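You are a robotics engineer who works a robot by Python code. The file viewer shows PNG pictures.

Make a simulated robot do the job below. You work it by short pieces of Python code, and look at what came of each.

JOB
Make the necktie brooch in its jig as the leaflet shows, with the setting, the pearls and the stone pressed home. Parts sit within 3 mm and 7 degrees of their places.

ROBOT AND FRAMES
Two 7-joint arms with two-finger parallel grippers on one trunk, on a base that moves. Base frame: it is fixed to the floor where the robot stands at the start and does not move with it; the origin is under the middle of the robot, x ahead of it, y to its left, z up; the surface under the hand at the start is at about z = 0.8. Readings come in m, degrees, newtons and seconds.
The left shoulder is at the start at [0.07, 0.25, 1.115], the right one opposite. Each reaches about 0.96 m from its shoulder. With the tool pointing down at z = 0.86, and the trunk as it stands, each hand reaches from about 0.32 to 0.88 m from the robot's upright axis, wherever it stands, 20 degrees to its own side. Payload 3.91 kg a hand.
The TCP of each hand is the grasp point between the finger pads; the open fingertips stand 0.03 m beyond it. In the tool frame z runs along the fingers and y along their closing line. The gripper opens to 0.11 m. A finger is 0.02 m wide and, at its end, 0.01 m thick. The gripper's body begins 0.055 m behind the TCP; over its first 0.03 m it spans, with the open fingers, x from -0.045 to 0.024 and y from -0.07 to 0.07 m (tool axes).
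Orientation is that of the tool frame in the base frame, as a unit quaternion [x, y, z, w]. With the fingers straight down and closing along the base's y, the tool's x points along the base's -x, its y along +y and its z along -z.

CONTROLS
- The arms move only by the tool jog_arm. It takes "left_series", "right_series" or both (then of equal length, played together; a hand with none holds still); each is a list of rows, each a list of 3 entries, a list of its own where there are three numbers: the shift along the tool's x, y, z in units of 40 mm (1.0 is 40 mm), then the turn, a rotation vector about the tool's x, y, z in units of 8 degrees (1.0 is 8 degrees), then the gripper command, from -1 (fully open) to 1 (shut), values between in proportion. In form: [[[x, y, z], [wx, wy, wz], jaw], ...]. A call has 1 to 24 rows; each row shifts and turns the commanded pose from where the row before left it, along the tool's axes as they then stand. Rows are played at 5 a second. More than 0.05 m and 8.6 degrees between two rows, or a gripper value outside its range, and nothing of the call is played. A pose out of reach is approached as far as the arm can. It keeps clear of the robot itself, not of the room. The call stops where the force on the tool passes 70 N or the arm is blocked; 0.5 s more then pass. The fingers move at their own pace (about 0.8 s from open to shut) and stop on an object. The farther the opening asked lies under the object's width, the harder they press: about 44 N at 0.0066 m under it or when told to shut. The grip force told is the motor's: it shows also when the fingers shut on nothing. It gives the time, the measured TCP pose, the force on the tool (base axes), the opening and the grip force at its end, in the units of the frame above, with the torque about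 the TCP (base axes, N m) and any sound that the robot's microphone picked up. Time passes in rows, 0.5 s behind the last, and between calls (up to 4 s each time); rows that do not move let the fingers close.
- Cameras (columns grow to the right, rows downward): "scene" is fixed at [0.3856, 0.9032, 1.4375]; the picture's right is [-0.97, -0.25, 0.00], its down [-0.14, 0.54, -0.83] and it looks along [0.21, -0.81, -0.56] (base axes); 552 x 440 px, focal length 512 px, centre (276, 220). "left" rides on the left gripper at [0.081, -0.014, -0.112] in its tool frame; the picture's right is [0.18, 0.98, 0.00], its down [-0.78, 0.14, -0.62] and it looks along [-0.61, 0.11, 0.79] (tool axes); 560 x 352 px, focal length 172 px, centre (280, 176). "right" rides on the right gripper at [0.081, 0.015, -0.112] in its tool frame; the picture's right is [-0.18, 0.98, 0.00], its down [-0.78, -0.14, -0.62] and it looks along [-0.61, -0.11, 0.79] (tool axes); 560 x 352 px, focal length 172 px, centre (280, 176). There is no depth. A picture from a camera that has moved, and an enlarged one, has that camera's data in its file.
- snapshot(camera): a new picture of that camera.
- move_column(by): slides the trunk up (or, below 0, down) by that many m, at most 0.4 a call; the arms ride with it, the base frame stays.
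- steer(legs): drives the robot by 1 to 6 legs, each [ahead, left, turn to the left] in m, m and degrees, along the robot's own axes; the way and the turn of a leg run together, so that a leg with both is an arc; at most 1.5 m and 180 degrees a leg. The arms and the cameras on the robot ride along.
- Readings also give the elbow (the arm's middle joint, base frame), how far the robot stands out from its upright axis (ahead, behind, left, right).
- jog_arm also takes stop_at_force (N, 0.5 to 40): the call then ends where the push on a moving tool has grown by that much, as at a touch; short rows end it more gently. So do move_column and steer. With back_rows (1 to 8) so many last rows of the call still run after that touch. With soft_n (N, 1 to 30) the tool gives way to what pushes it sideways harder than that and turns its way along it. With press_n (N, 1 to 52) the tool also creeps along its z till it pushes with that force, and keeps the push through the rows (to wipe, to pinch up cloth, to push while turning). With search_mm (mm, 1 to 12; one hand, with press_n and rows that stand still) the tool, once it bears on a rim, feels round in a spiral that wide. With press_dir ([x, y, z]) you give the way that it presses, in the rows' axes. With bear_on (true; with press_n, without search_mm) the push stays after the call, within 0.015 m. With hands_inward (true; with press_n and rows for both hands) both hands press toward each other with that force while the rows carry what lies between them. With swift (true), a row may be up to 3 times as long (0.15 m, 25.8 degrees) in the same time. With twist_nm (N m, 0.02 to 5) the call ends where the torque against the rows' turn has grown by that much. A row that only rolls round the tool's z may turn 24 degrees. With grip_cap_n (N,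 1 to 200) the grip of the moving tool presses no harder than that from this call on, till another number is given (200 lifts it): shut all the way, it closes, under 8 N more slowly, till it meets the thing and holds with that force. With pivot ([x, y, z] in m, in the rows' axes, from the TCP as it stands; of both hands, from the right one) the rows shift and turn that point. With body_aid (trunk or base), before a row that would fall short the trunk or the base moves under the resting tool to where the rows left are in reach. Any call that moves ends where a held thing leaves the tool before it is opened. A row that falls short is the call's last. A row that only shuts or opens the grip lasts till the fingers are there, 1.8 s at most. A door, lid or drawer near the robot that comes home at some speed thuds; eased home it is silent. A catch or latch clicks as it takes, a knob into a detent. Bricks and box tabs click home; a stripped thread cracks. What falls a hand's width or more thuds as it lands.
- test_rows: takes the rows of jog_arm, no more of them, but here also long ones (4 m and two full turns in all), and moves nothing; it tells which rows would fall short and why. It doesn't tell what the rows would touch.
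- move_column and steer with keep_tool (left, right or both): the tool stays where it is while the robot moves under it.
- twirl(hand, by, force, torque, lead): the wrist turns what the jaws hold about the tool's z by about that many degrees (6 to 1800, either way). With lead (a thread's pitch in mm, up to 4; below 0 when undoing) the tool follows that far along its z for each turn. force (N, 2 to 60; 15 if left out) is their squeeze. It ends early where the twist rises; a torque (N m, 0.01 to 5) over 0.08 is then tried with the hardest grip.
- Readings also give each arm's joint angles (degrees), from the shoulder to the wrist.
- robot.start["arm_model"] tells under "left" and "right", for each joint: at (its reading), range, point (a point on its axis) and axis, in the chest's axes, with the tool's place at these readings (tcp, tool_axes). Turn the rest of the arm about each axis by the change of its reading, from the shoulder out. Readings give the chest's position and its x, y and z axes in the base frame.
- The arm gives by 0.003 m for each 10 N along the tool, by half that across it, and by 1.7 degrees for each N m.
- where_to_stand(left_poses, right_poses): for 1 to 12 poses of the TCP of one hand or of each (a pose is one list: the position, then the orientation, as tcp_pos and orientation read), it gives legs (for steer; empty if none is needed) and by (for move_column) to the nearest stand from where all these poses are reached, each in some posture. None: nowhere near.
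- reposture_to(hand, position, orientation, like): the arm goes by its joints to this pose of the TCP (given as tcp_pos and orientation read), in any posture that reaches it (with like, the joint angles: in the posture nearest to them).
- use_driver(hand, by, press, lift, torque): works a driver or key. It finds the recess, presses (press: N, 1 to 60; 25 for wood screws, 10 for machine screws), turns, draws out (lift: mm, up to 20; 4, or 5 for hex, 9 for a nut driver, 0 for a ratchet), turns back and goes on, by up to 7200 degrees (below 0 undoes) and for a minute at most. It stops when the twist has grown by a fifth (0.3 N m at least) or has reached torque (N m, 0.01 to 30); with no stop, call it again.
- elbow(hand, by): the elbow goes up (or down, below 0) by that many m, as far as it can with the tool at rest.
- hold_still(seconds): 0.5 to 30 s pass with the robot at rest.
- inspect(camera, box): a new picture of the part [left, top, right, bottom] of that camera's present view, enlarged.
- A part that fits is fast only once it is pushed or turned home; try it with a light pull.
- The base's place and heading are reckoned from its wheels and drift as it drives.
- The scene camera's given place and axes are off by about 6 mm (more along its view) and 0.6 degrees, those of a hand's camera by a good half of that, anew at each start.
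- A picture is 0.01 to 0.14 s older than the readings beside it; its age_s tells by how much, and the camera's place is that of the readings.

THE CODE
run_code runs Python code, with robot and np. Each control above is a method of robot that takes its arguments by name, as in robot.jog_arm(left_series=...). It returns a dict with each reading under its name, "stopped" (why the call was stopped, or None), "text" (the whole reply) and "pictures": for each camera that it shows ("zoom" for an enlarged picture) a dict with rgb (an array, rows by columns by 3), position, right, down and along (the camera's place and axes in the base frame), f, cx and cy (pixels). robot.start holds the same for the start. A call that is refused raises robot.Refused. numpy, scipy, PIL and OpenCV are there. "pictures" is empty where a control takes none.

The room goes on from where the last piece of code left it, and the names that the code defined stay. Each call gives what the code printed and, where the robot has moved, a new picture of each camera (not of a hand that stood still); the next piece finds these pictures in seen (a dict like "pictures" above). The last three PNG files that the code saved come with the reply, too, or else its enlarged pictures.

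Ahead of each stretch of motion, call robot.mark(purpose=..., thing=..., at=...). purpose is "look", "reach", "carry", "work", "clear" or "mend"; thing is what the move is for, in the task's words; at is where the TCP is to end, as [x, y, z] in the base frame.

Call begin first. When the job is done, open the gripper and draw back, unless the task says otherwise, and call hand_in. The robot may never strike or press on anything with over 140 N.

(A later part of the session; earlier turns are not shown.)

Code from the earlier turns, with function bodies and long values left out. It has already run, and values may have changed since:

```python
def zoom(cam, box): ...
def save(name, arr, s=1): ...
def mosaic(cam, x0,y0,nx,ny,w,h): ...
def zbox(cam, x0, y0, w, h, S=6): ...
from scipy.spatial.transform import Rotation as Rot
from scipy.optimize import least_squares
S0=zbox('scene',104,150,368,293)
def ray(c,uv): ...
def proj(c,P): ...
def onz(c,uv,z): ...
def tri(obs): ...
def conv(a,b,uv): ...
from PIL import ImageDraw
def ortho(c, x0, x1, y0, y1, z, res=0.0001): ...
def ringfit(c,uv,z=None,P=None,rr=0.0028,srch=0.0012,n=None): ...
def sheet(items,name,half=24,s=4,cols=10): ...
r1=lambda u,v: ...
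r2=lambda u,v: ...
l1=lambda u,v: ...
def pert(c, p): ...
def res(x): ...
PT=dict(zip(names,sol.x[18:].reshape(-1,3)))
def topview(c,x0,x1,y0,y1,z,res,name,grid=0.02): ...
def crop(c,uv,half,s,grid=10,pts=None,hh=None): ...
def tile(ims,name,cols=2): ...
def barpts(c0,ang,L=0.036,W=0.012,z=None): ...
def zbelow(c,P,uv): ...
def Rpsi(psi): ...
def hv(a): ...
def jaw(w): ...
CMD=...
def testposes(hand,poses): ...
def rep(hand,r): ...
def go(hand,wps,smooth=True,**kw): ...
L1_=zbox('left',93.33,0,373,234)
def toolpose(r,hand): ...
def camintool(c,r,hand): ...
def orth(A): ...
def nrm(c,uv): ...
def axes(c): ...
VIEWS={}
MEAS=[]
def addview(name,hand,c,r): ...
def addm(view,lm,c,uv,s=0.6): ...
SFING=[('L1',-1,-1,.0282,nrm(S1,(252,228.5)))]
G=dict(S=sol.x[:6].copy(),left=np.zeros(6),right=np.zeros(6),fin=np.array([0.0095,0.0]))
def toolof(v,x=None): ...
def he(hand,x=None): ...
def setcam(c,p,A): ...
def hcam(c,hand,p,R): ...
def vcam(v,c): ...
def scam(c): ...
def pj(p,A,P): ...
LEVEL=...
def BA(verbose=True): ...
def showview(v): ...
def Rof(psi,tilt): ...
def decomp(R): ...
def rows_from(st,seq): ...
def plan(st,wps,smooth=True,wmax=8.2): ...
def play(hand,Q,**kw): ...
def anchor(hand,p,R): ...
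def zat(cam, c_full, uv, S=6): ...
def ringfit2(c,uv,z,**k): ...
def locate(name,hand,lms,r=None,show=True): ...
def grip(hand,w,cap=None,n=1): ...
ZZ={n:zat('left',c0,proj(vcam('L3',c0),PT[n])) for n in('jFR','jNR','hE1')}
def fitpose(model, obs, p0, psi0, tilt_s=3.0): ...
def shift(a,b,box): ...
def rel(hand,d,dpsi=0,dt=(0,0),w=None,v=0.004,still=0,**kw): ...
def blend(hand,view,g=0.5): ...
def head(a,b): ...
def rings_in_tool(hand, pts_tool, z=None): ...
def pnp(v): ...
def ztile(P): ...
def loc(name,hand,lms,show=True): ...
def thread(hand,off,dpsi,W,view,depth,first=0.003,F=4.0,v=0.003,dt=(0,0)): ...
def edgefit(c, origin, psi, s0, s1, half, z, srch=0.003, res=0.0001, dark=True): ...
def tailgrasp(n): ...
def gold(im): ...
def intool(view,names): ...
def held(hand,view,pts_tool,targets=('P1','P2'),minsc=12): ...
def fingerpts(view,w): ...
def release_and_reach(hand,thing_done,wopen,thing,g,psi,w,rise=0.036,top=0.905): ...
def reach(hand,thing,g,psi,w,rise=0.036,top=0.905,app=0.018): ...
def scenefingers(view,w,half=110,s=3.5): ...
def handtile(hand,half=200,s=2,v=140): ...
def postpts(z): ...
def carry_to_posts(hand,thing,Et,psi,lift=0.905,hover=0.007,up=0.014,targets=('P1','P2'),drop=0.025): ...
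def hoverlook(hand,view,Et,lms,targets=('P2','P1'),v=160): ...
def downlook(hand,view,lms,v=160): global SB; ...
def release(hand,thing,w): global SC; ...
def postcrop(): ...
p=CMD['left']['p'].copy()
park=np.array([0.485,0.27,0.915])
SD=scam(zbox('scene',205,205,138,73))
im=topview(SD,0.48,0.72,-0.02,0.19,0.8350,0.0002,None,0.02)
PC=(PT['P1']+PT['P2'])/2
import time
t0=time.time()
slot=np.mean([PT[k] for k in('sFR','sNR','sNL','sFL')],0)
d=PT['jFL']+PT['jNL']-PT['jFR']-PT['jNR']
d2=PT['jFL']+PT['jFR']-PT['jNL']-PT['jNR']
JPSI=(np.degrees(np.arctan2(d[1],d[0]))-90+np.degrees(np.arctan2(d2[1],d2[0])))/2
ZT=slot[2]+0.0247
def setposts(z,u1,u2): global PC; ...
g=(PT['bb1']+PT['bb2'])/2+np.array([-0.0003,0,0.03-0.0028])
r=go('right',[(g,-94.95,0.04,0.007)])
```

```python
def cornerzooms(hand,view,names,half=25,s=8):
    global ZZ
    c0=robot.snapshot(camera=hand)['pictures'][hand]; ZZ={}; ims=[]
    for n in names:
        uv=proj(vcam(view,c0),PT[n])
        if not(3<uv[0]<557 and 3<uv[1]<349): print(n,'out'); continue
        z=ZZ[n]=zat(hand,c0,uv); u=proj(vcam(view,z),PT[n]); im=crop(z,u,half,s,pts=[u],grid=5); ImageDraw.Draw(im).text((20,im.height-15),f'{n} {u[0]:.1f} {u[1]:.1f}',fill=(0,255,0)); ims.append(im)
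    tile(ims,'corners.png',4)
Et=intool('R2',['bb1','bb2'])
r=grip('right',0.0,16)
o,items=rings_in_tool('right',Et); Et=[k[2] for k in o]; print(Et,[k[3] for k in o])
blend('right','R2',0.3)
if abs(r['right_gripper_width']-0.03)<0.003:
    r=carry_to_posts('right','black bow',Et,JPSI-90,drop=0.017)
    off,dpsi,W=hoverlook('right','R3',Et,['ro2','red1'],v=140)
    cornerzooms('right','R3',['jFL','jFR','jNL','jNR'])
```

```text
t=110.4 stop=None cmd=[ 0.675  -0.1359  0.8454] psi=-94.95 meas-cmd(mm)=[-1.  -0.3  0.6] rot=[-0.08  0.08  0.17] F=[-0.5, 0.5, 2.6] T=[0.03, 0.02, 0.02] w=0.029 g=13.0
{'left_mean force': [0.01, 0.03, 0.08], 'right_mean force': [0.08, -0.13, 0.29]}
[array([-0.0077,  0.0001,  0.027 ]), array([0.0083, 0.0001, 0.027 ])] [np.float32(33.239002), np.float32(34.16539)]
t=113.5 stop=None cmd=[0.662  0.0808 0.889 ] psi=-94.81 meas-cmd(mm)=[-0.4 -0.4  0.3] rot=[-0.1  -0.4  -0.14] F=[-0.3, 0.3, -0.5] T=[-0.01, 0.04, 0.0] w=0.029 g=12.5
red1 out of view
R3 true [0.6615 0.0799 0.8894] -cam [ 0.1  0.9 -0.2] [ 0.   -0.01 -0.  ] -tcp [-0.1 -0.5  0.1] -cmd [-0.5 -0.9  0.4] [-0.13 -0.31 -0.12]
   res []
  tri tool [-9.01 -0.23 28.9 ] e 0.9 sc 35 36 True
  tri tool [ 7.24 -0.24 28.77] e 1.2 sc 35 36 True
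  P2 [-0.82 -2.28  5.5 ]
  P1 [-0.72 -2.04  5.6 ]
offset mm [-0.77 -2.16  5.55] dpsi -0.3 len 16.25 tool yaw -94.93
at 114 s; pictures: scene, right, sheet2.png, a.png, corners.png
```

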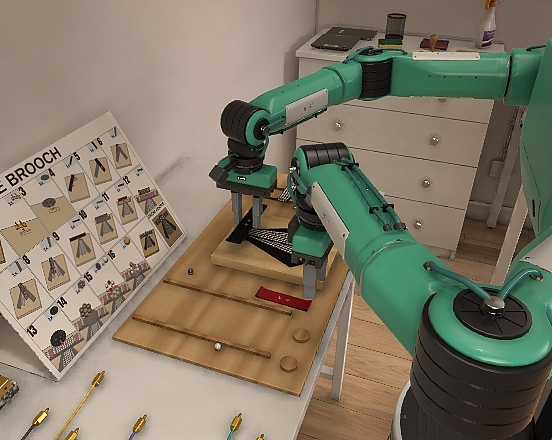

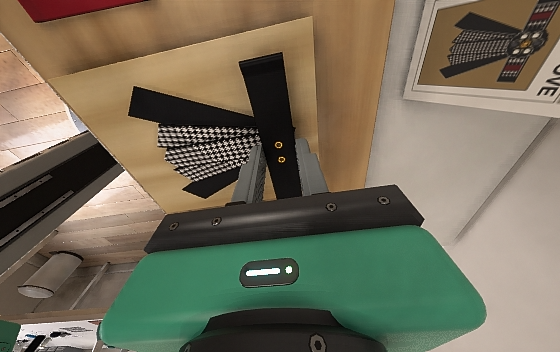

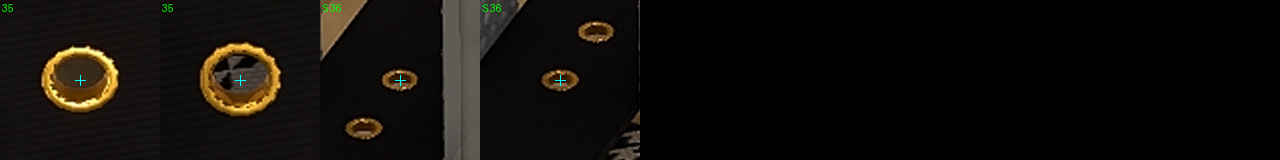

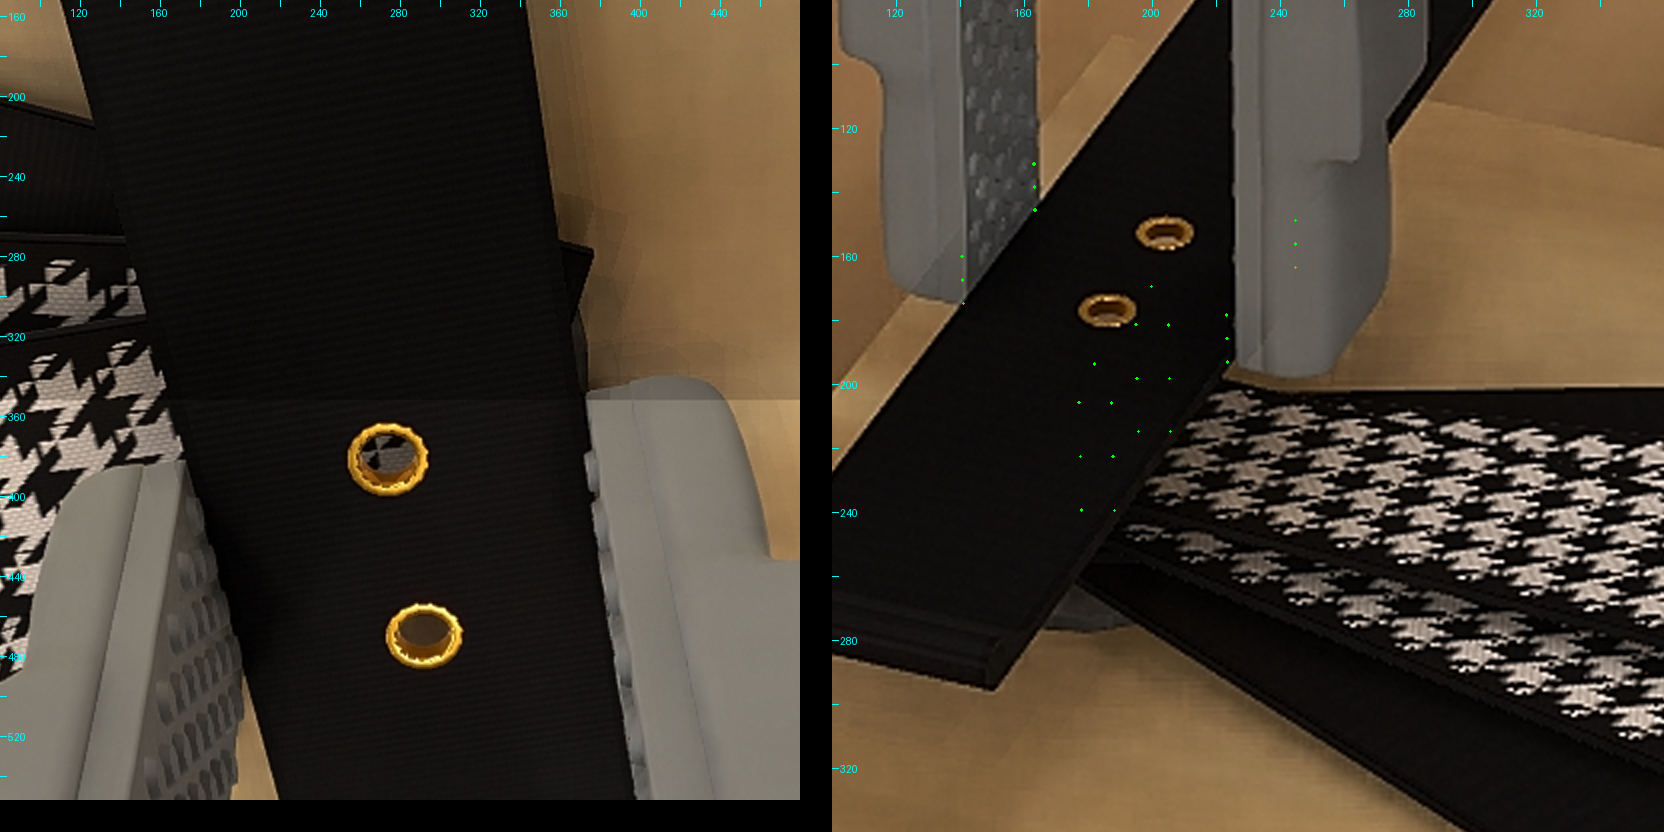

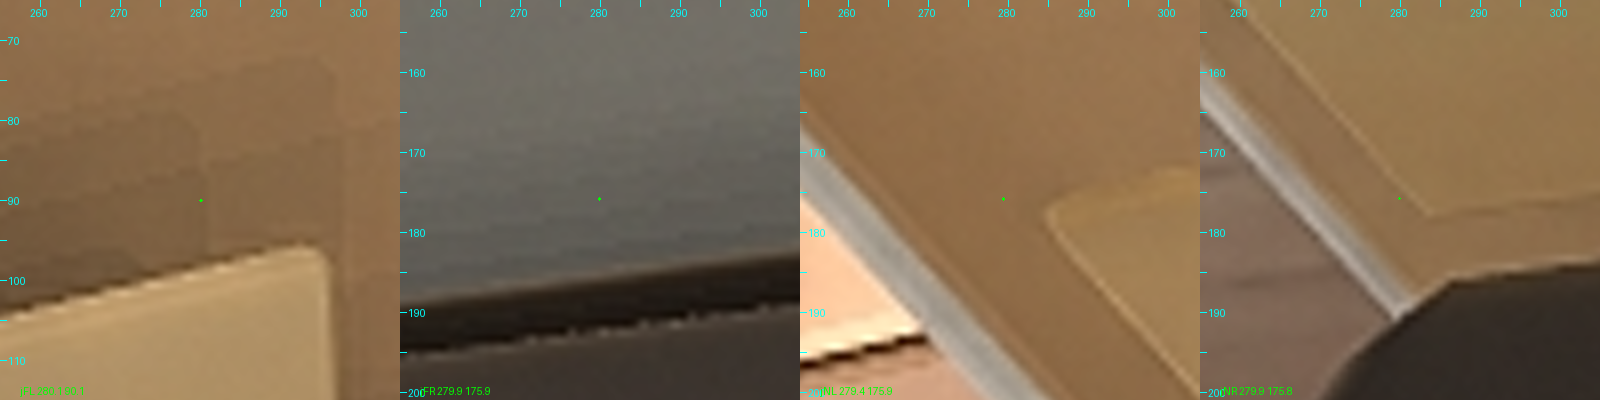

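```python
SB=scam(zbox('scene',215,195,92,73))
addm('R3','jFL',ZZ['jFL'],(296,96),1.0); addm('R3','jNL',ZZ['jNL'],(284,177.3),1.0); addm('R3','jNR',ZZ['jNR'],(283.3,178),1.0)
SFING+= [('R3',1,1,.029,nrm(SB,(142.3,174.5))),('R3',1,-1,.029,nrm(SB,(226.3,194)))]
old={k:PT[k].copy() for k in('jFL','jNL','jNR','jFR')}
BA(False); showview('R3'); print({k:np.round((PT[k]-old[k])*1000,2) for k in old}); print(G)
slot=np.mean([PT[k] for k in('sFR','sNR','sNL','sFL')],0); ZT=slot[2]+0.0247
setposts(SD,(242,133.8),(259.8,109.5))
off,dpsi,W=held('right','R3',Et,targets=('P2','P1'))
```

```text
R3 true [0.6606 0.0803 0.8896] -cam [-0.8  1.3  0.1] [ 0.01 -0.13  0.02] -tcp [-1.  -0.1  0.3] -cmd [-1.4 -0.5  0.6] [-0.12 -0.43 -0.1 ]
{'jFL': array([ 0.97, -0.49,  0.  ]), 'jNL': array([-0.05,  0.01,  0.03]), 'jNR': array([ 0.02, -0.14,  0.02]), 'jFR': array([ 0.02, -0.08,  0.02])}
{'S': array([-0.0004,  0.0011, -0.0124,  0.0084, -0.0006, -0.0157]), 'left': array([ 0.002 , -0.0016, -0.0023,  0.0004,  0.0021, -0.0028]), 'right': array([-0.001 , -0.0012, -0.0004, -0.0045,  0.0027,  0.0007]), 'fin': array([0.0097, 0.0007])}
posts from slot [ 0.59 -0.05 24.7 ] hdg 85.41618595752658
  tri tool [-8.3   0.01 28.1 ] e 0.3 sc 35 35 True
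  tri tool [ 7.81  0.03 28.06] e 0.1 sc 35 36 True
  P2 [-1.41 -1.11  6.5 ]
  P1 [-1.31 -1.01  6.52]
offset mm [-1.36 -1.06  6.51] dpsi -0.35 len 16.11 tool yaw -94.91
at 114 s; pictures: sheet2.png
```

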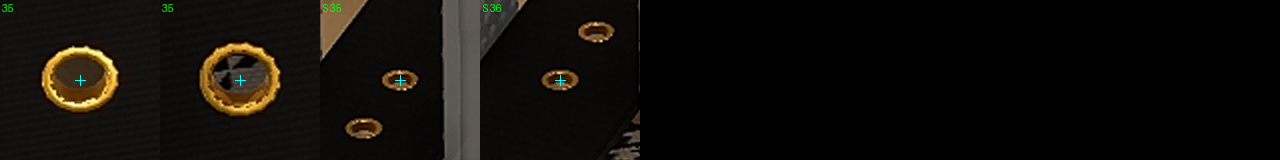

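```python
r=thread('right',off,-0.1,W,'R3',0.0182,first=0.0025,dt=(0.05,0.2))
SB=scam(zbox('scene',215,195,92,73))
tile([handtile('right'),crop(SB,(200,210),110,3.8,grid=20,pts=postpts(SB))],'a.png')
```

```text
t=115.4 stop=None cmd=[0.6635 0.0818 0.8708] psi=-94.71 meas-cmd(mm)=[-2.3 -2.  -1. ] rot=[-0.1  -0.4  -0.24] F=[-0.2, 0.0, 0.2] T=[0.05, 0.02, 0.0] w=0.029 g=13.1
at 115 s; pictures: scene, right, a.png
```

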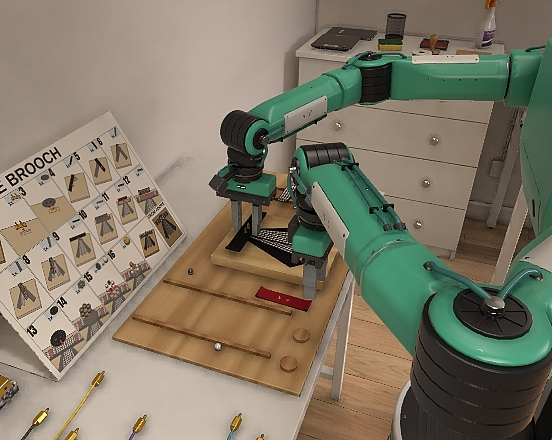

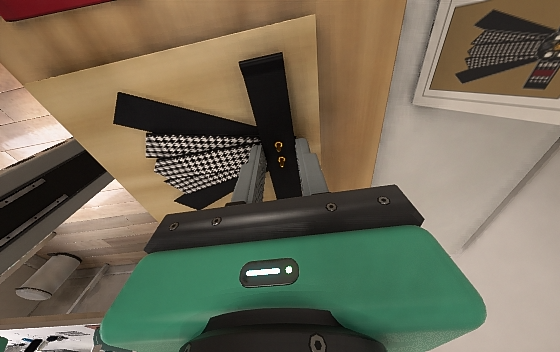

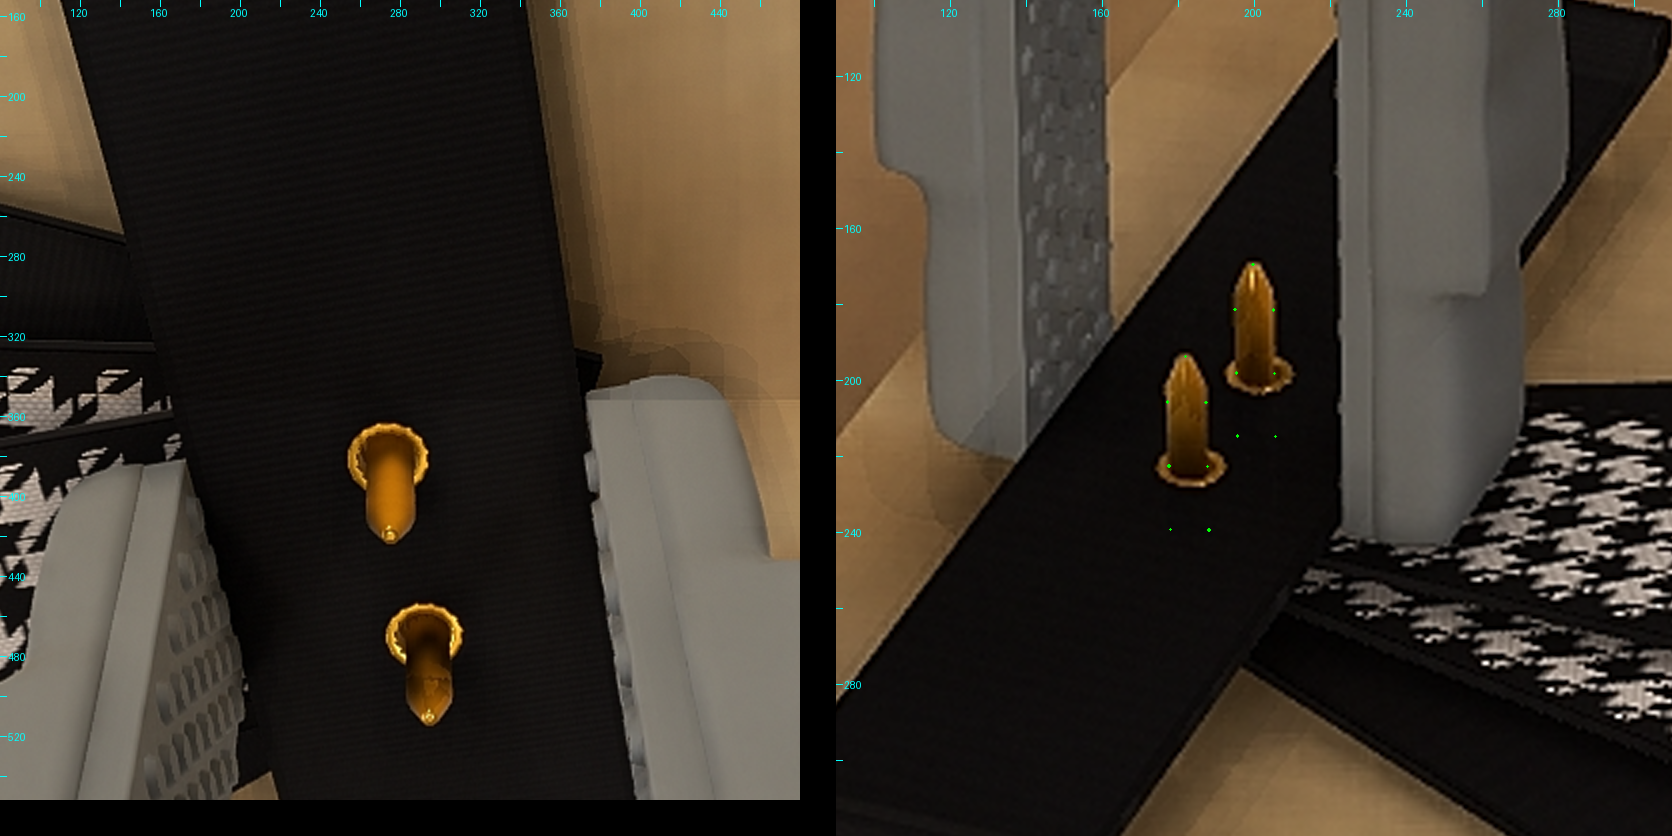

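```python
CMD['right']['p']+=np.array([-0.0008,-0.0005,0.0]); CMD['right']['tilt']=CMD['right']['tilt']+[-0.05,-0.2]
g=(PT['lb1']+PT['lb2'])/2+np.array([0,0,0.03-0.0028])
release('right','black bow',0.039)
r=reach('right','long houndstooth bow',g,-95.0,0.037,rise=0.03,top=0.9)
c0=loc('R4','right',['sb1','sb2','lb1','lb2','ro1','ro2'],False)
print(intool('R4',['lb1','lb2']))
SC=scam(zbox('scene',215,195,92,73))
tile([crop(SC,(200,210),110,3.5,grid=10,pts=postpts(SC)),handtile('right')],'a.png')
```

```text
t=116.0 stop=None cmd=[0.6627 0.0813 0.8708] psi=-94.71 meas-cmd(mm)=[-0.9  0.1 -1.5] rot=[-0.09 -0.24  0.41] F=[0.7, 0.2, 0.2] T=[-0.04, 0.0, 0.02] w=0.0392 g=0.0
{'left_mean force': [0.12, 0.23, -0.43], 'right_mean force': [0.1, -0.35, 0.38]}
t=119.1 stop=None cmd=[ 0.5796 -0.1277  0.8454] psi=-95.00 meas-cmd(mm)=[0.4 1.6 1. ] rot=[-0.24  0.09  0.06] F=[0.8, 0.1, 0.2] T=[0.0, 0.0, 0.01] w=0.0367 g=0.0
R4 true [ 0.5794 -0.1263  0.8457] -cam [ 0.1  0.2 -1.4] [-0.    0.    0.01] -tcp [-0.6 -0.2 -0.7] -cmd [-0.2  1.5  0.3] [-0.2   0.19  0.16]
   res [-0.2 -0.  -0.2 -0.6 -0.4 -0.2  0.7  0.5 -0.1 -0.1  0.1  0.2]
[array([-0.0094,  0.0003,  0.0275]), array([0.0066, 0.0004, 0.0274])]
at 119 s; pictures: scene, right, a.png
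```

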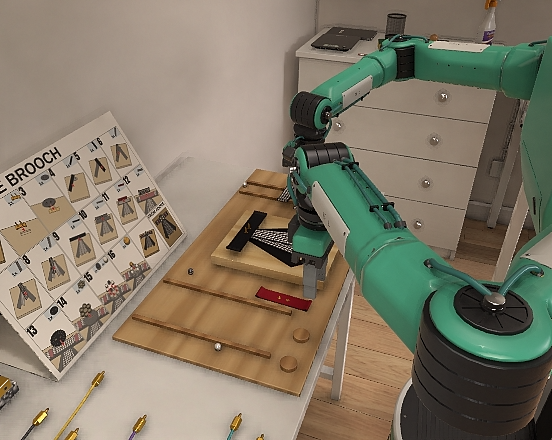

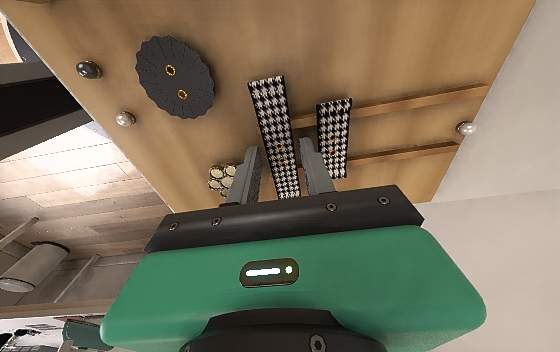

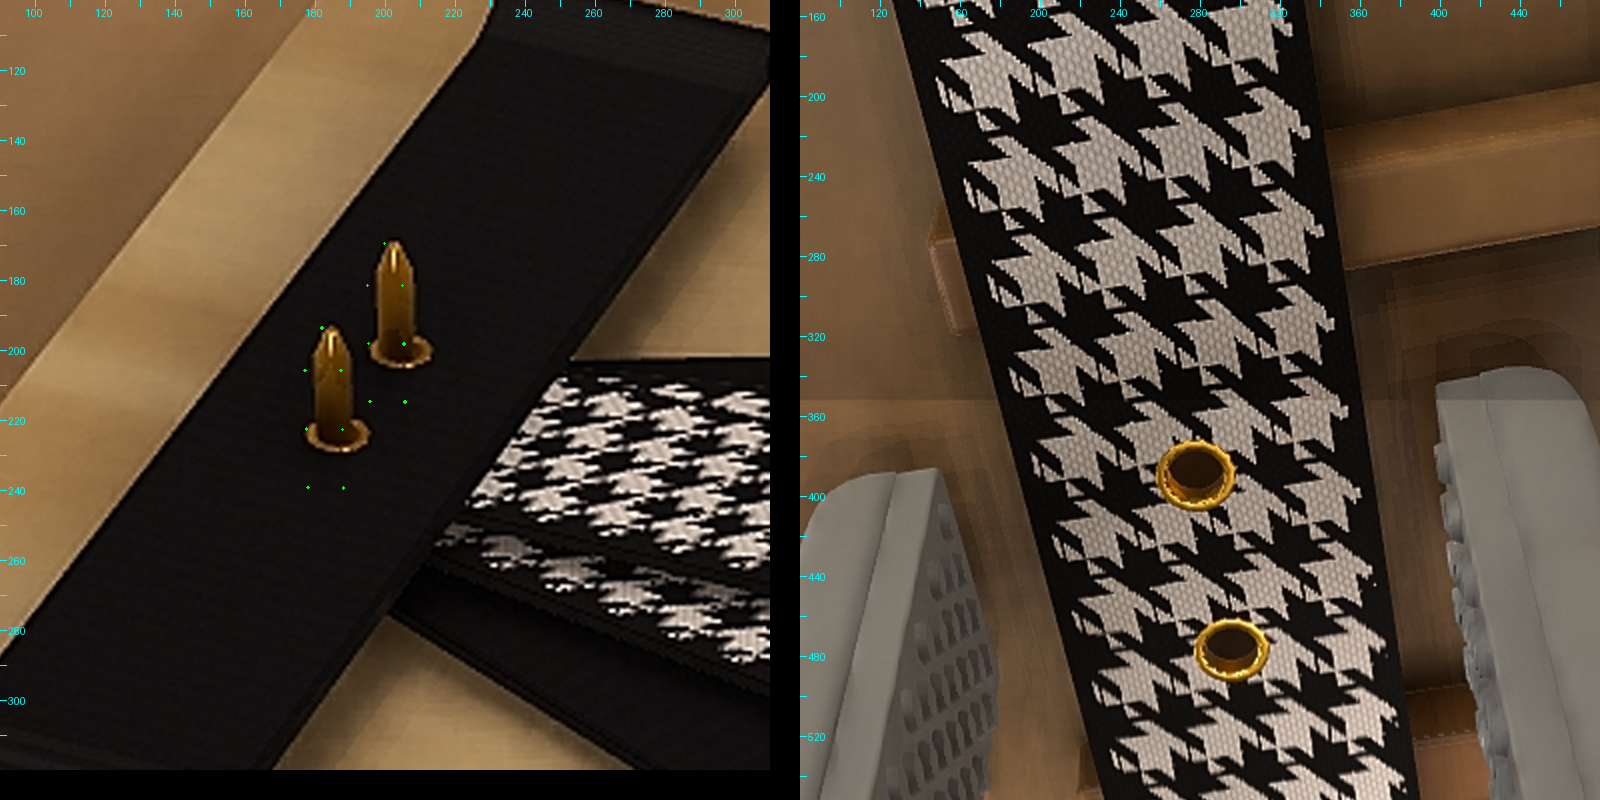

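```python
setposts(SC,(184.8,194),(202.8,169.6))
Et=intool('R4',['lb1','lb2'])
r=grip('right',0.0,16)
o,items=rings_in_tool('right',Et); Et=[k[2] for k in o]; print(Et,[k[3] for k in o])
blend('right','R4',0.3)
if abs(r['right_gripper_width']-0.026)<0.003:
    r=carry_to_posts('right','long houndstooth bow',Et,JPSI-90,drop=0.017)
    off,dpsi,W=hoverlook('right','R5',Et,[],v=140)
    cornerzooms('right','R5',['jFL','jNL','jNR'])
```

```text
posts from slot [-0.4  -0.24 24.7 ] hdg 85.23014897432705
t=121.0 stop=None cmd=[ 0.5796 -0.1277  0.8454] psi=-95.00 meas-cmd(mm)=[-1.1 -0.7  1.2] rot=[-0.25 -0.07  0.22] F=[-0.2, -0.5, 0.1] T=[0.0, 0.0, 0.02] w=0.026 g=13.0
{'left_mean force': [-0.04, -0.12, -0.02], 'right_mean force': [0.02, 0.17, 0.17]}
[array([-0.009 ,  0.    ,  0.0275]), array([ 0.007 , -0.    ,  0.0274])] [np.float32(31.621761), np.float32(29.556305)]
t=124.1 stop=None cmd=[0.6612 0.0818 0.8895] psi=-94.81 meas-cmd(mm)=[ 0.3 -1.1 -0.2] rot=[-0.4   0.1  -0.14] F=[0.5, 0.1, 0.2] T=[0.01, -0.01, -0.04] w=0.026 g=13.3
R5 true [0.6612 0.0807 0.8888] -cam [0.5 0.  0.8] [-0.01  0.   -0.01] -tcp [-0.3 -0.  -0.5] -cmd [-0.  -1.1 -0.7] [-0.31  0.09 -0.05]
   res []
  tri tool [-8.26  0.13 26.38] e 0.1 sc 33 22 True
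  tri tool [ 7.61  0.13 26.45] e 0.3 sc 31 22 True
  P2 [ 0.07 -0.58  7.45]
  P1 [ 0.13 -0.72  7.3 ]
offset mm [ 0.1  -0.65  7.37] dpsi -0.26 len 15.86 tool yaw -94.85
at 124 s; pictures: scene, right, sheet2.png, a.png, corners.png
```

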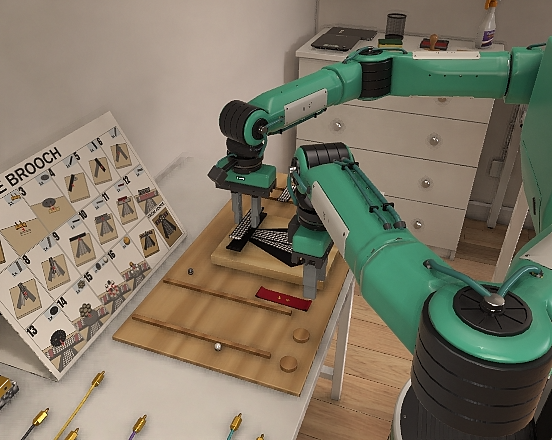

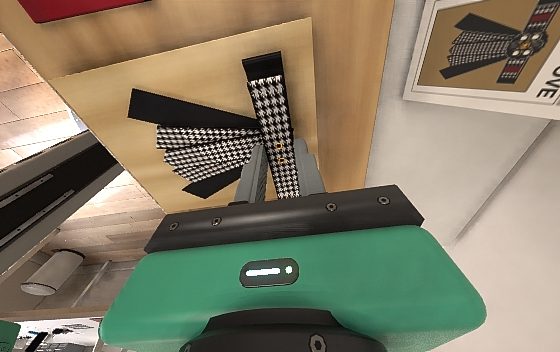

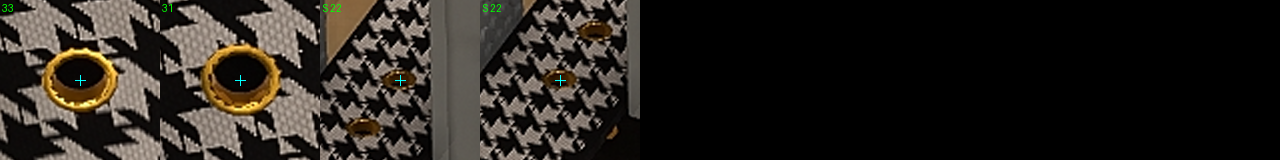

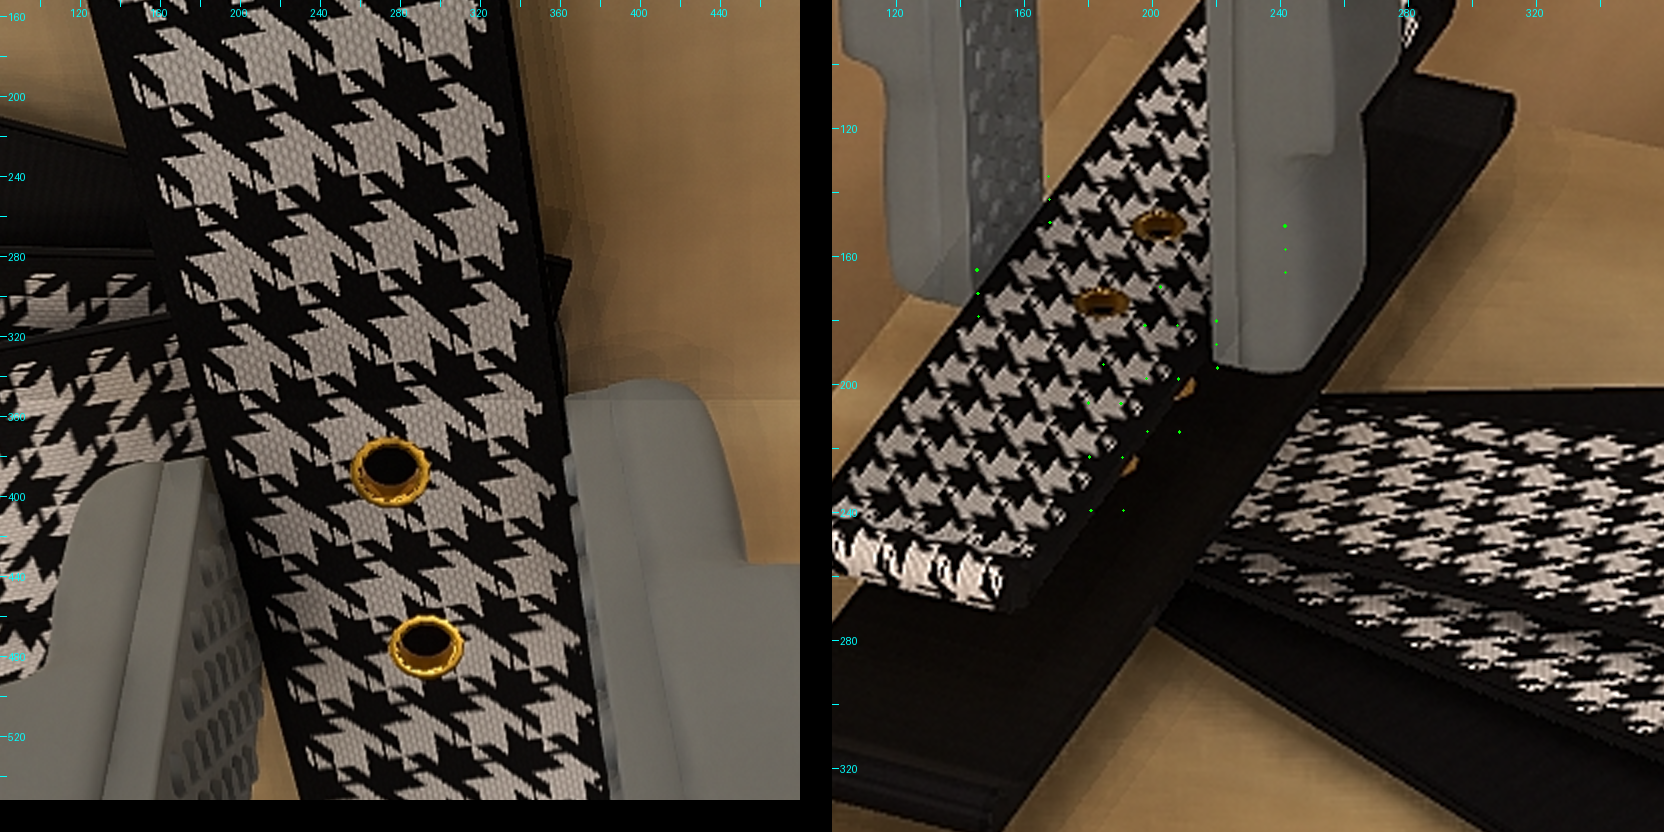

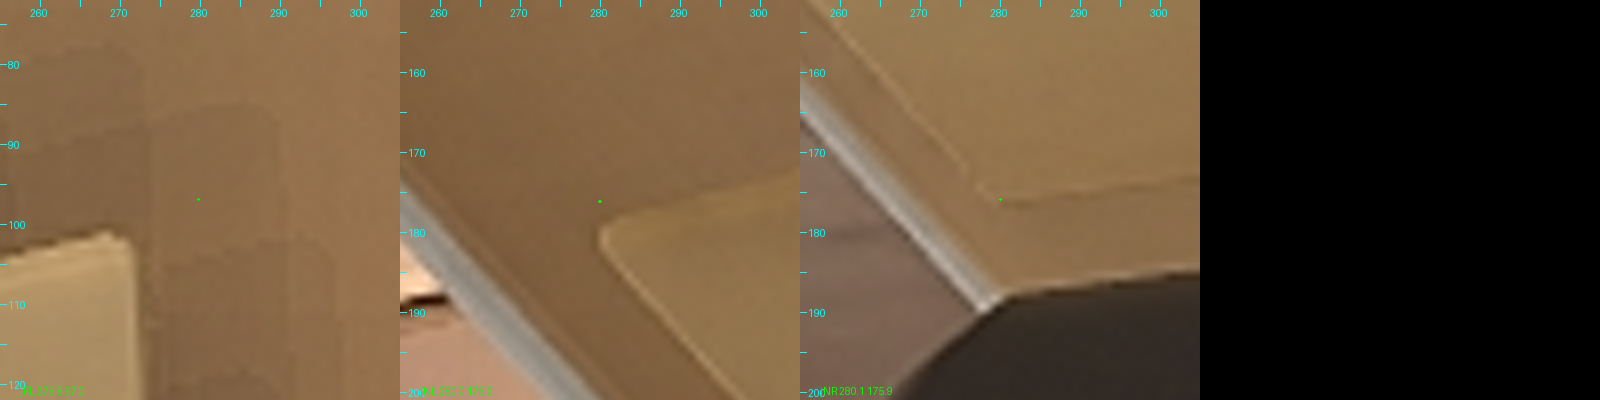

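```python
def pnp(v):
    V=VIEWS[v]; ms=[m for m in MEAS if m[0]==v]; t,A=he(V['hand']); sf=[s for s in SFING if s[0]==v]
    rvt=Rot.from_matrix(V['R']@V['Rc'].T).as_rotvec(); cs=scam(S0); fin=G['fin']
    def f(x):
        p,R=toolof(v,x); r=[(pj(p+R@t,R@A,PT[m[1]])-m[2])/m[3] for m in ms]
        r+=[(pj(cs['position'],axes(cs),p+R@np.array([sx*fin[0],sy*(w/2+fin[1]),0.03]))-u)*3070/0.8 for _,sx,sy,w,u in sf]
        return np.concatenate(r+[x[:3]/.001,x[3:]/np.radians(.06),(p-V['p'])/.0008,(x[3:]-rvt)/np.radians(.2)])
    s=least_squares(f,V['x'],x_scale=1e-3,loss='soft_l1',f_scale=1.5); V['x']=s.x
    showview(v); print('   res',np.round(s.fun[:2*len(ms)+2*len(sf)],1))
def corners(view,d):
    for n,u in d.items(): addm(view,n,ZZ[n],u,1.0)
    pnp(view)
corners('R5',{'jFL':(271.7,101.7),'jNL':(279.3,180.5),'jNR':(279.8,176.8)})
off,dpsi,W=held('right','R5',Et,targets=('P2','P1'))
def jigview(hand,view,box,z=0.834):
    zz=vcam(view,zbox(hand,*box)); x1,y1,res=0.72,0.19,0.0002
    im=topview(zz,0.48,x1,-0.02,y1,z,res,None,0.02); d=ImageDraw.Draw(im); c=slot.copy()
    for a,hw in((-25,.015),(25,.015),(-12,.013),(12,.013),(0,.013)):
        for s in np.arange(0.05,0.15,0.005):
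            for sg in(-1,1):
                P=c-s*hv(JPSI+a)+sg*hw*hv(JPSI+a+90); u,v=(y1-P[1])/res,(x1-P[0])/res; d.ellipse([u-1.3,v-1.3,u+1.3,v+1.3],fill=(0,255,0) if abs(a)!=12 else (255,0,0))
    return im,zz
im,zz=jigview('right','R5',(93,30,280,175),0.8355); im.save('a.png')
```

```text
R5 true [0.662  0.0809 0.8891] -cam [1.3 0.2 1. ] [-0.02 -0.01 -0.06] -tcp [ 0.5  0.2 -0.2] -cmd [ 0.8 -0.9 -0.5] [-0.32  0.08 -0.1 ]
   res [ 0.4 -0.   0.2  0.1 -0.9 -0.1]
  tri tool [-9.15 -0.18 27.38] e 1.7 sc 32 20 True
  tri tool [ 6.96 -0.16 27.25] e 1.3 sc 31 22 True
  P2 [ 0.52 -1.24  6.72]
  P1 [ 0.63 -1.14  6.76]
offset mm [ 0.58 -1.19  6.74] dpsi -0.35 len 16.12 tool yaw -94.9
at 124 s; pictures: sheet2.png, a.png
```

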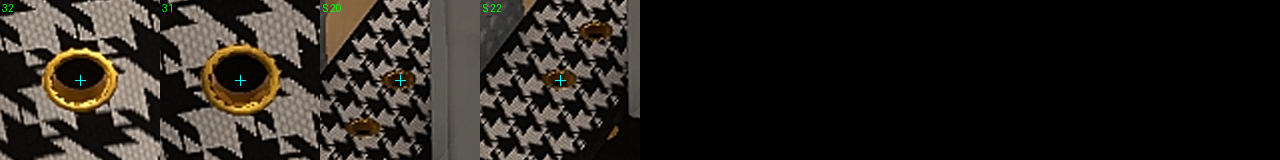

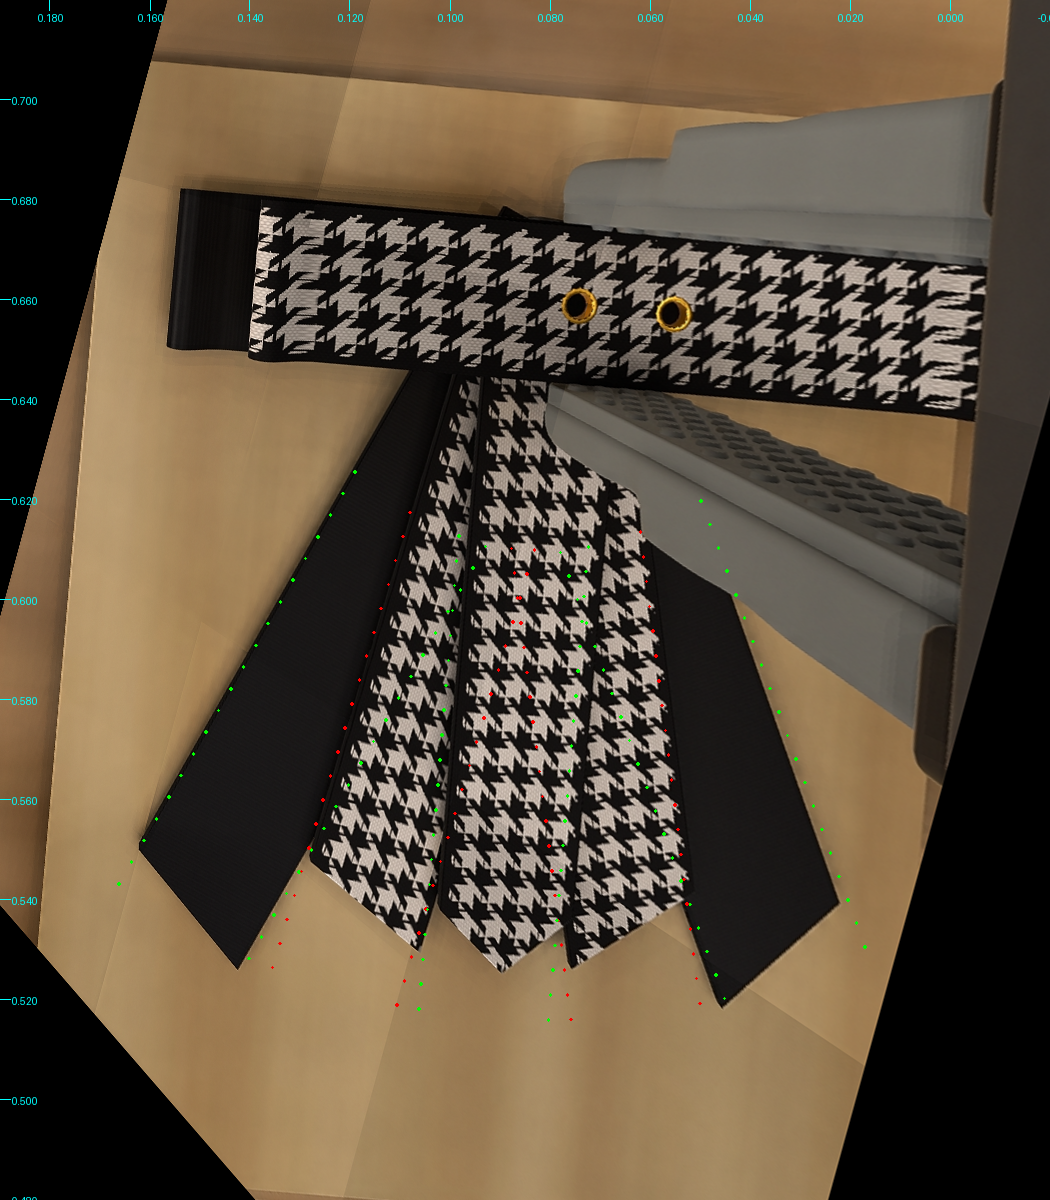

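```python
r=thread('right',np.array([0.0002,-0.0009,0.007]),-0.1,W,'R5',0.0158,first=0.0025)
SB=scam(zbox('scene',215,195,92,73))
tile([handtile('right'),crop(SB,(200,210),110,3.8,grid=20,pts=postpts(SB))],'a.png')
```

```text
t=125.8 stop=None cmd=[0.661  0.0827 0.8737] psi=-94.71 meas-cmd(mm)=[-0.6 -0.3 -0.3] rot=[-0.49  0.02 -0.24] F=[-0.3, 0.5, -0.4] T=[0.0, 0.02, -0.01] w=0.026 g=12.8
at 126 s; pictures: scene, right, a.png
```

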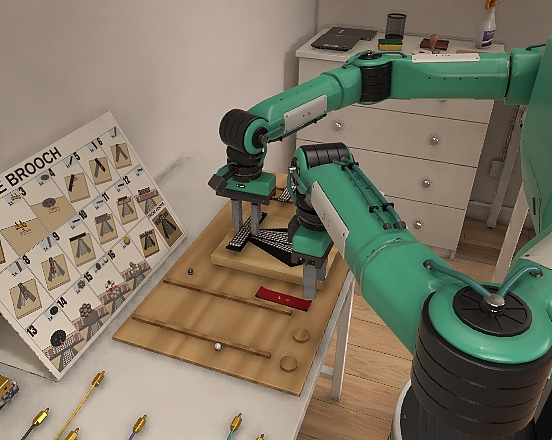

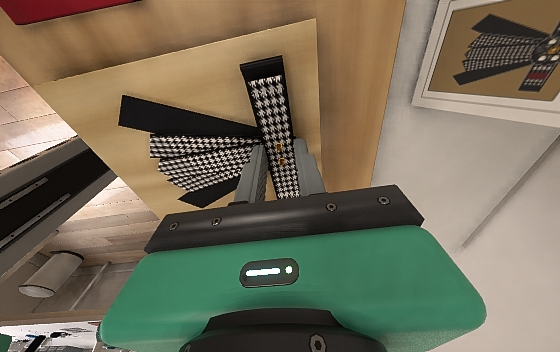

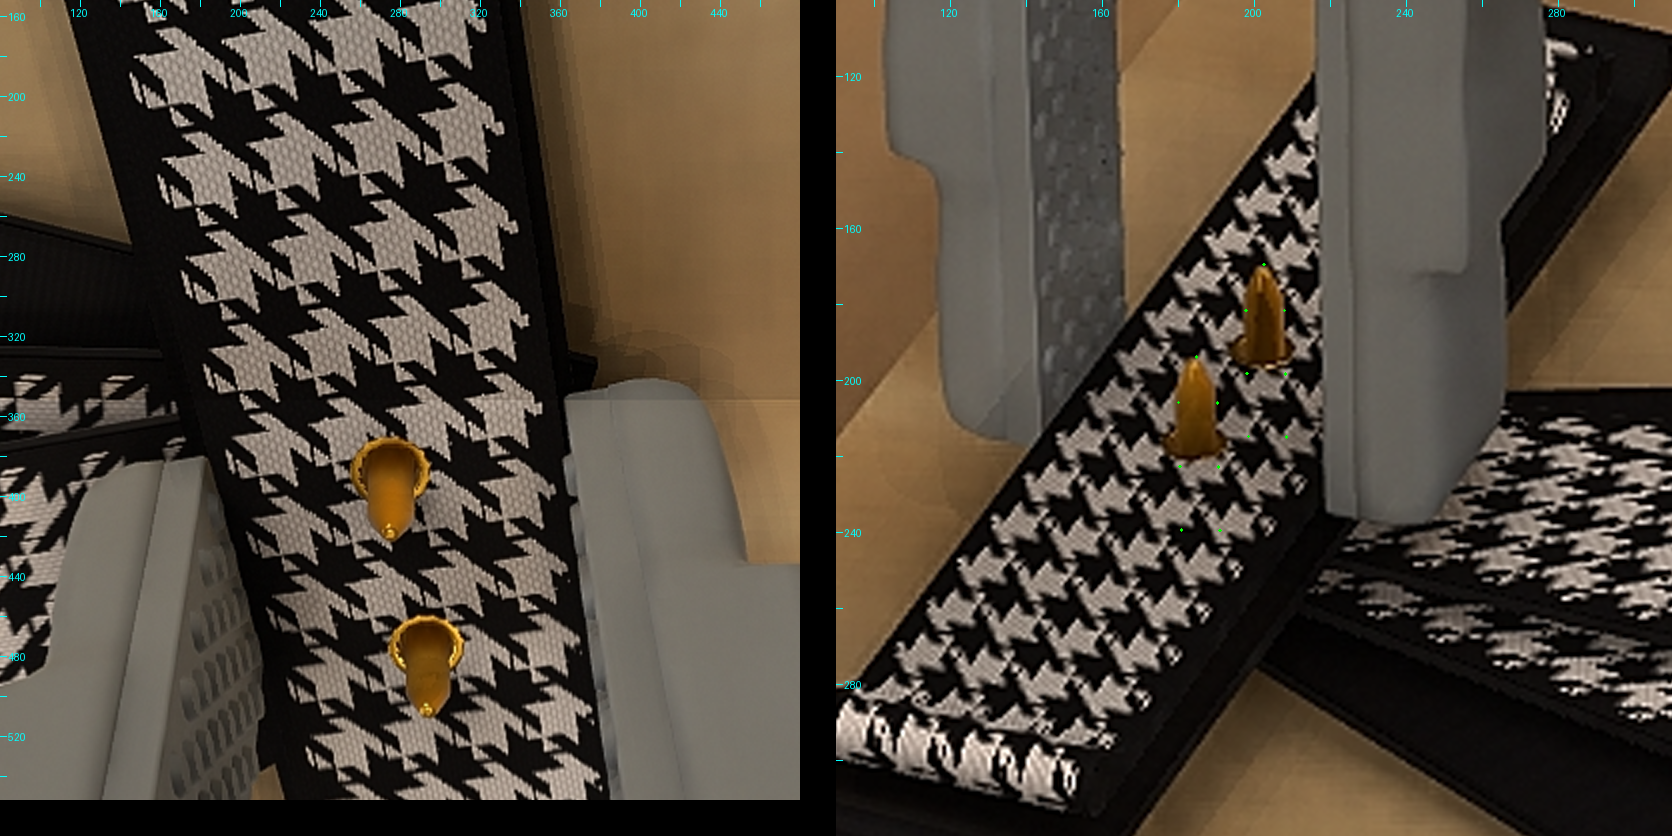

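```python
blend('right','R5',0.0); CMD['right']['tilt']=CMD['right']['tilt']+[-0.2,0]
g=(PT['sb1']+PT['sb2'])/2+np.array([0,0,0.03-0.0028])
release('right','long houndstooth bow',0.036)
r=reach('right','short houndstooth bow',g,-95.0,0.037,rise=0.028,top=0.9)
c0=loc('R6','right',['sb1','sb2','ro1','ro2'],False)
print(intool('R6',['sb1','sb2']))
SC=scam(zbox('scene',215,195,92,73))
m=(PT['red1']+PT['red2'])/2; zz=vcam('L1',L1_)
print(edgefit(zz,m,-7.25,-0.035,0.035,0.013,m[2]-0.0003))
tile([crop(SC,(200,210),110,3.5,grid=10,pts=postpts(SC)),topview(zz,0.50,0.60,0.2,0.29,0.8167,0.000125,None,0.01)],'a.png')
```

```text
t=126.4 stop=None cmd=[0.661  0.0827 0.8737] psi=-94.71 meas-cmd(mm)=[-0.9 -0.5 -0.2] rot=[ 0.17  0.16 -0.24] F=[1.0, -0.6, -0.9] T=[0.04, 0.0, -0.01] w=0.036 g=0.0
{'left_mean force': [-0.11, 0.15, 0.06], 'right_mean force': [0.0, -0.17, -0.13]}
t=129.5 stop=None cmd=[ 0.6275 -0.1318  0.8454] psi=-95.00 meas-cmd(mm)=[-0.7 -0.  -1.3] rot=[0.08 0.08 0.06] F=[0.1, 0.7, -0.4] T=[0.0, -0.03, 0.01] w=0.036 g=0.0
R6 true [ 0.6272 -0.1319  0.8446] -cam [ 1.4 -0.7 -1.4] [-0.01 -0.    0.01] -tcp [ 0.4 -0.1  0.5] -cmd [-0.3 -0.1 -0.9] [0.2  0.14 0.12]
   res [-0.2  0.1  0.5 -0.4 -0.7 -0.   0.5  0.3]
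[array([-0.008 ,  0.0003,  0.0263]), array([0.0081, 0.0004, 0.0264])]
{'off': array([-14.54,  14.33]), 'ang': array([-7.53, -6.81])}
at 130 s; pictures: scene, right, a.png
```

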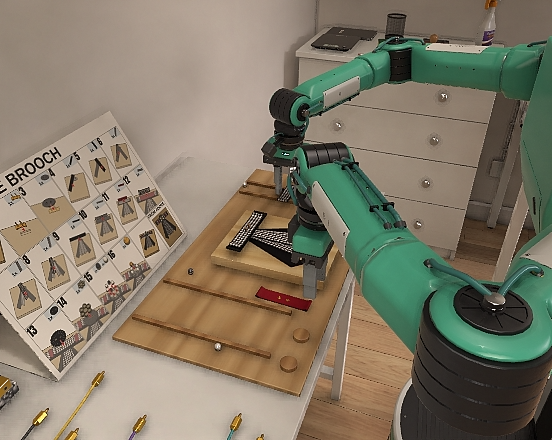

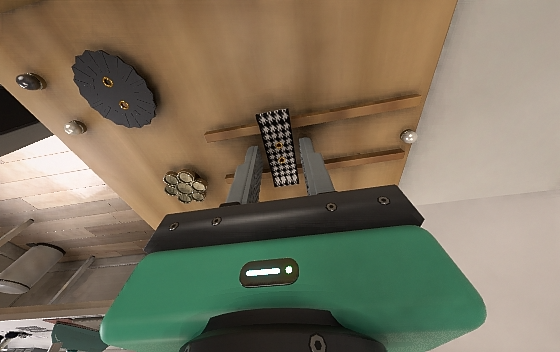

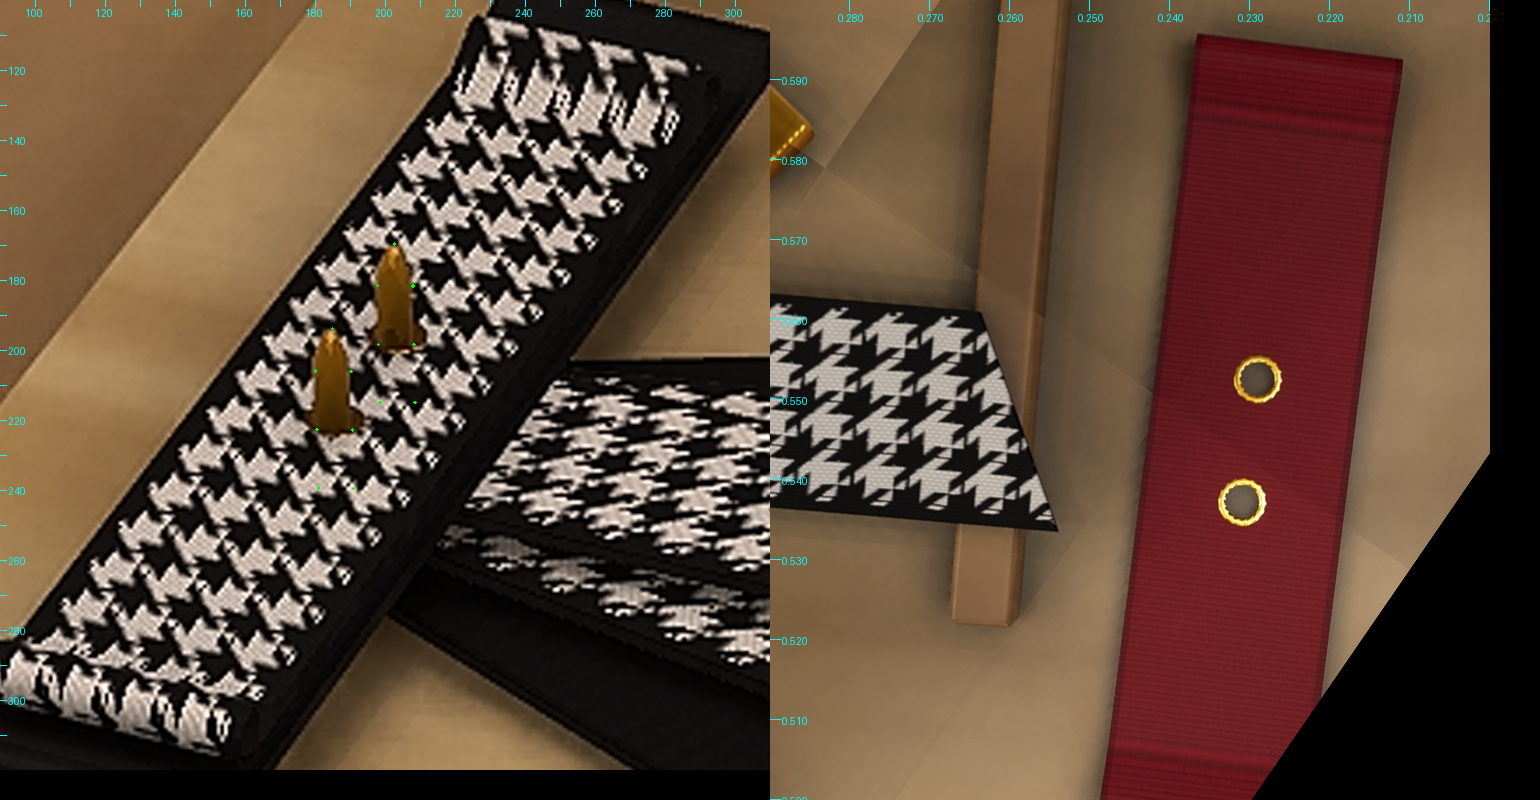

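```python
setposts(SC,(184.6,194.6),(202.5,170.3))
CMD['left']['p']+=np.array([0,0.0004,0.0005])
m=(PT['red1']+PT['red2'])/2; rpsi=-7.2
g=m-0.039*hv(rpsi); g[2]=0.8087+0.03+0.011
robot.mark(purpose='reach',thing='red bow',at=[float(g[0]),float(g[1]),0.8387])
r=go('left',[(g+[0,0,0.02],rpsi,0.033,0.02),(g,rpsi,0.033,0.008)])
c0=loc('L30','left',['red1','red2','ro1','ro2'],True)
print(intool('L30',['red1','red2']))
tile([handtile('left',v=150),scenefingers('L30',r['left_gripper_width'])],'a.png')
```

```text
posts from slot [-0.44  0.17 24.7 ] hdg 85.2570280869584
t=131.4 stop=None cmd=[0.5063 0.235  0.8497] psi=-7.20 meas-cmd(mm)=[-1.7 -0.4 -0.4] rot=[0.36 0.32 0.2 ] F=[-0.7, 0.1, 1.5] T=[-0.01, 0.03, 0.02] w=0.0324 g=0.0
ro1 out of view
ro2 out of view
L30 true [0.5053 0.2348 0.8497] -cam [0.1 0.4 0.2] [0.01 0.   0.  ] -tcp [0.7 0.2 0.4] -cmd [-1.  -0.2 -0. ] [0.25 0.27 0.22]
   res [0.1 0.  0.  0.2]
[array([-0.0482,  0.    ,  0.0387]), array([-0.0322,  0.0001,  0.0388])]
at 131 s; pictures: scene, left, sheet.png, a.png
```

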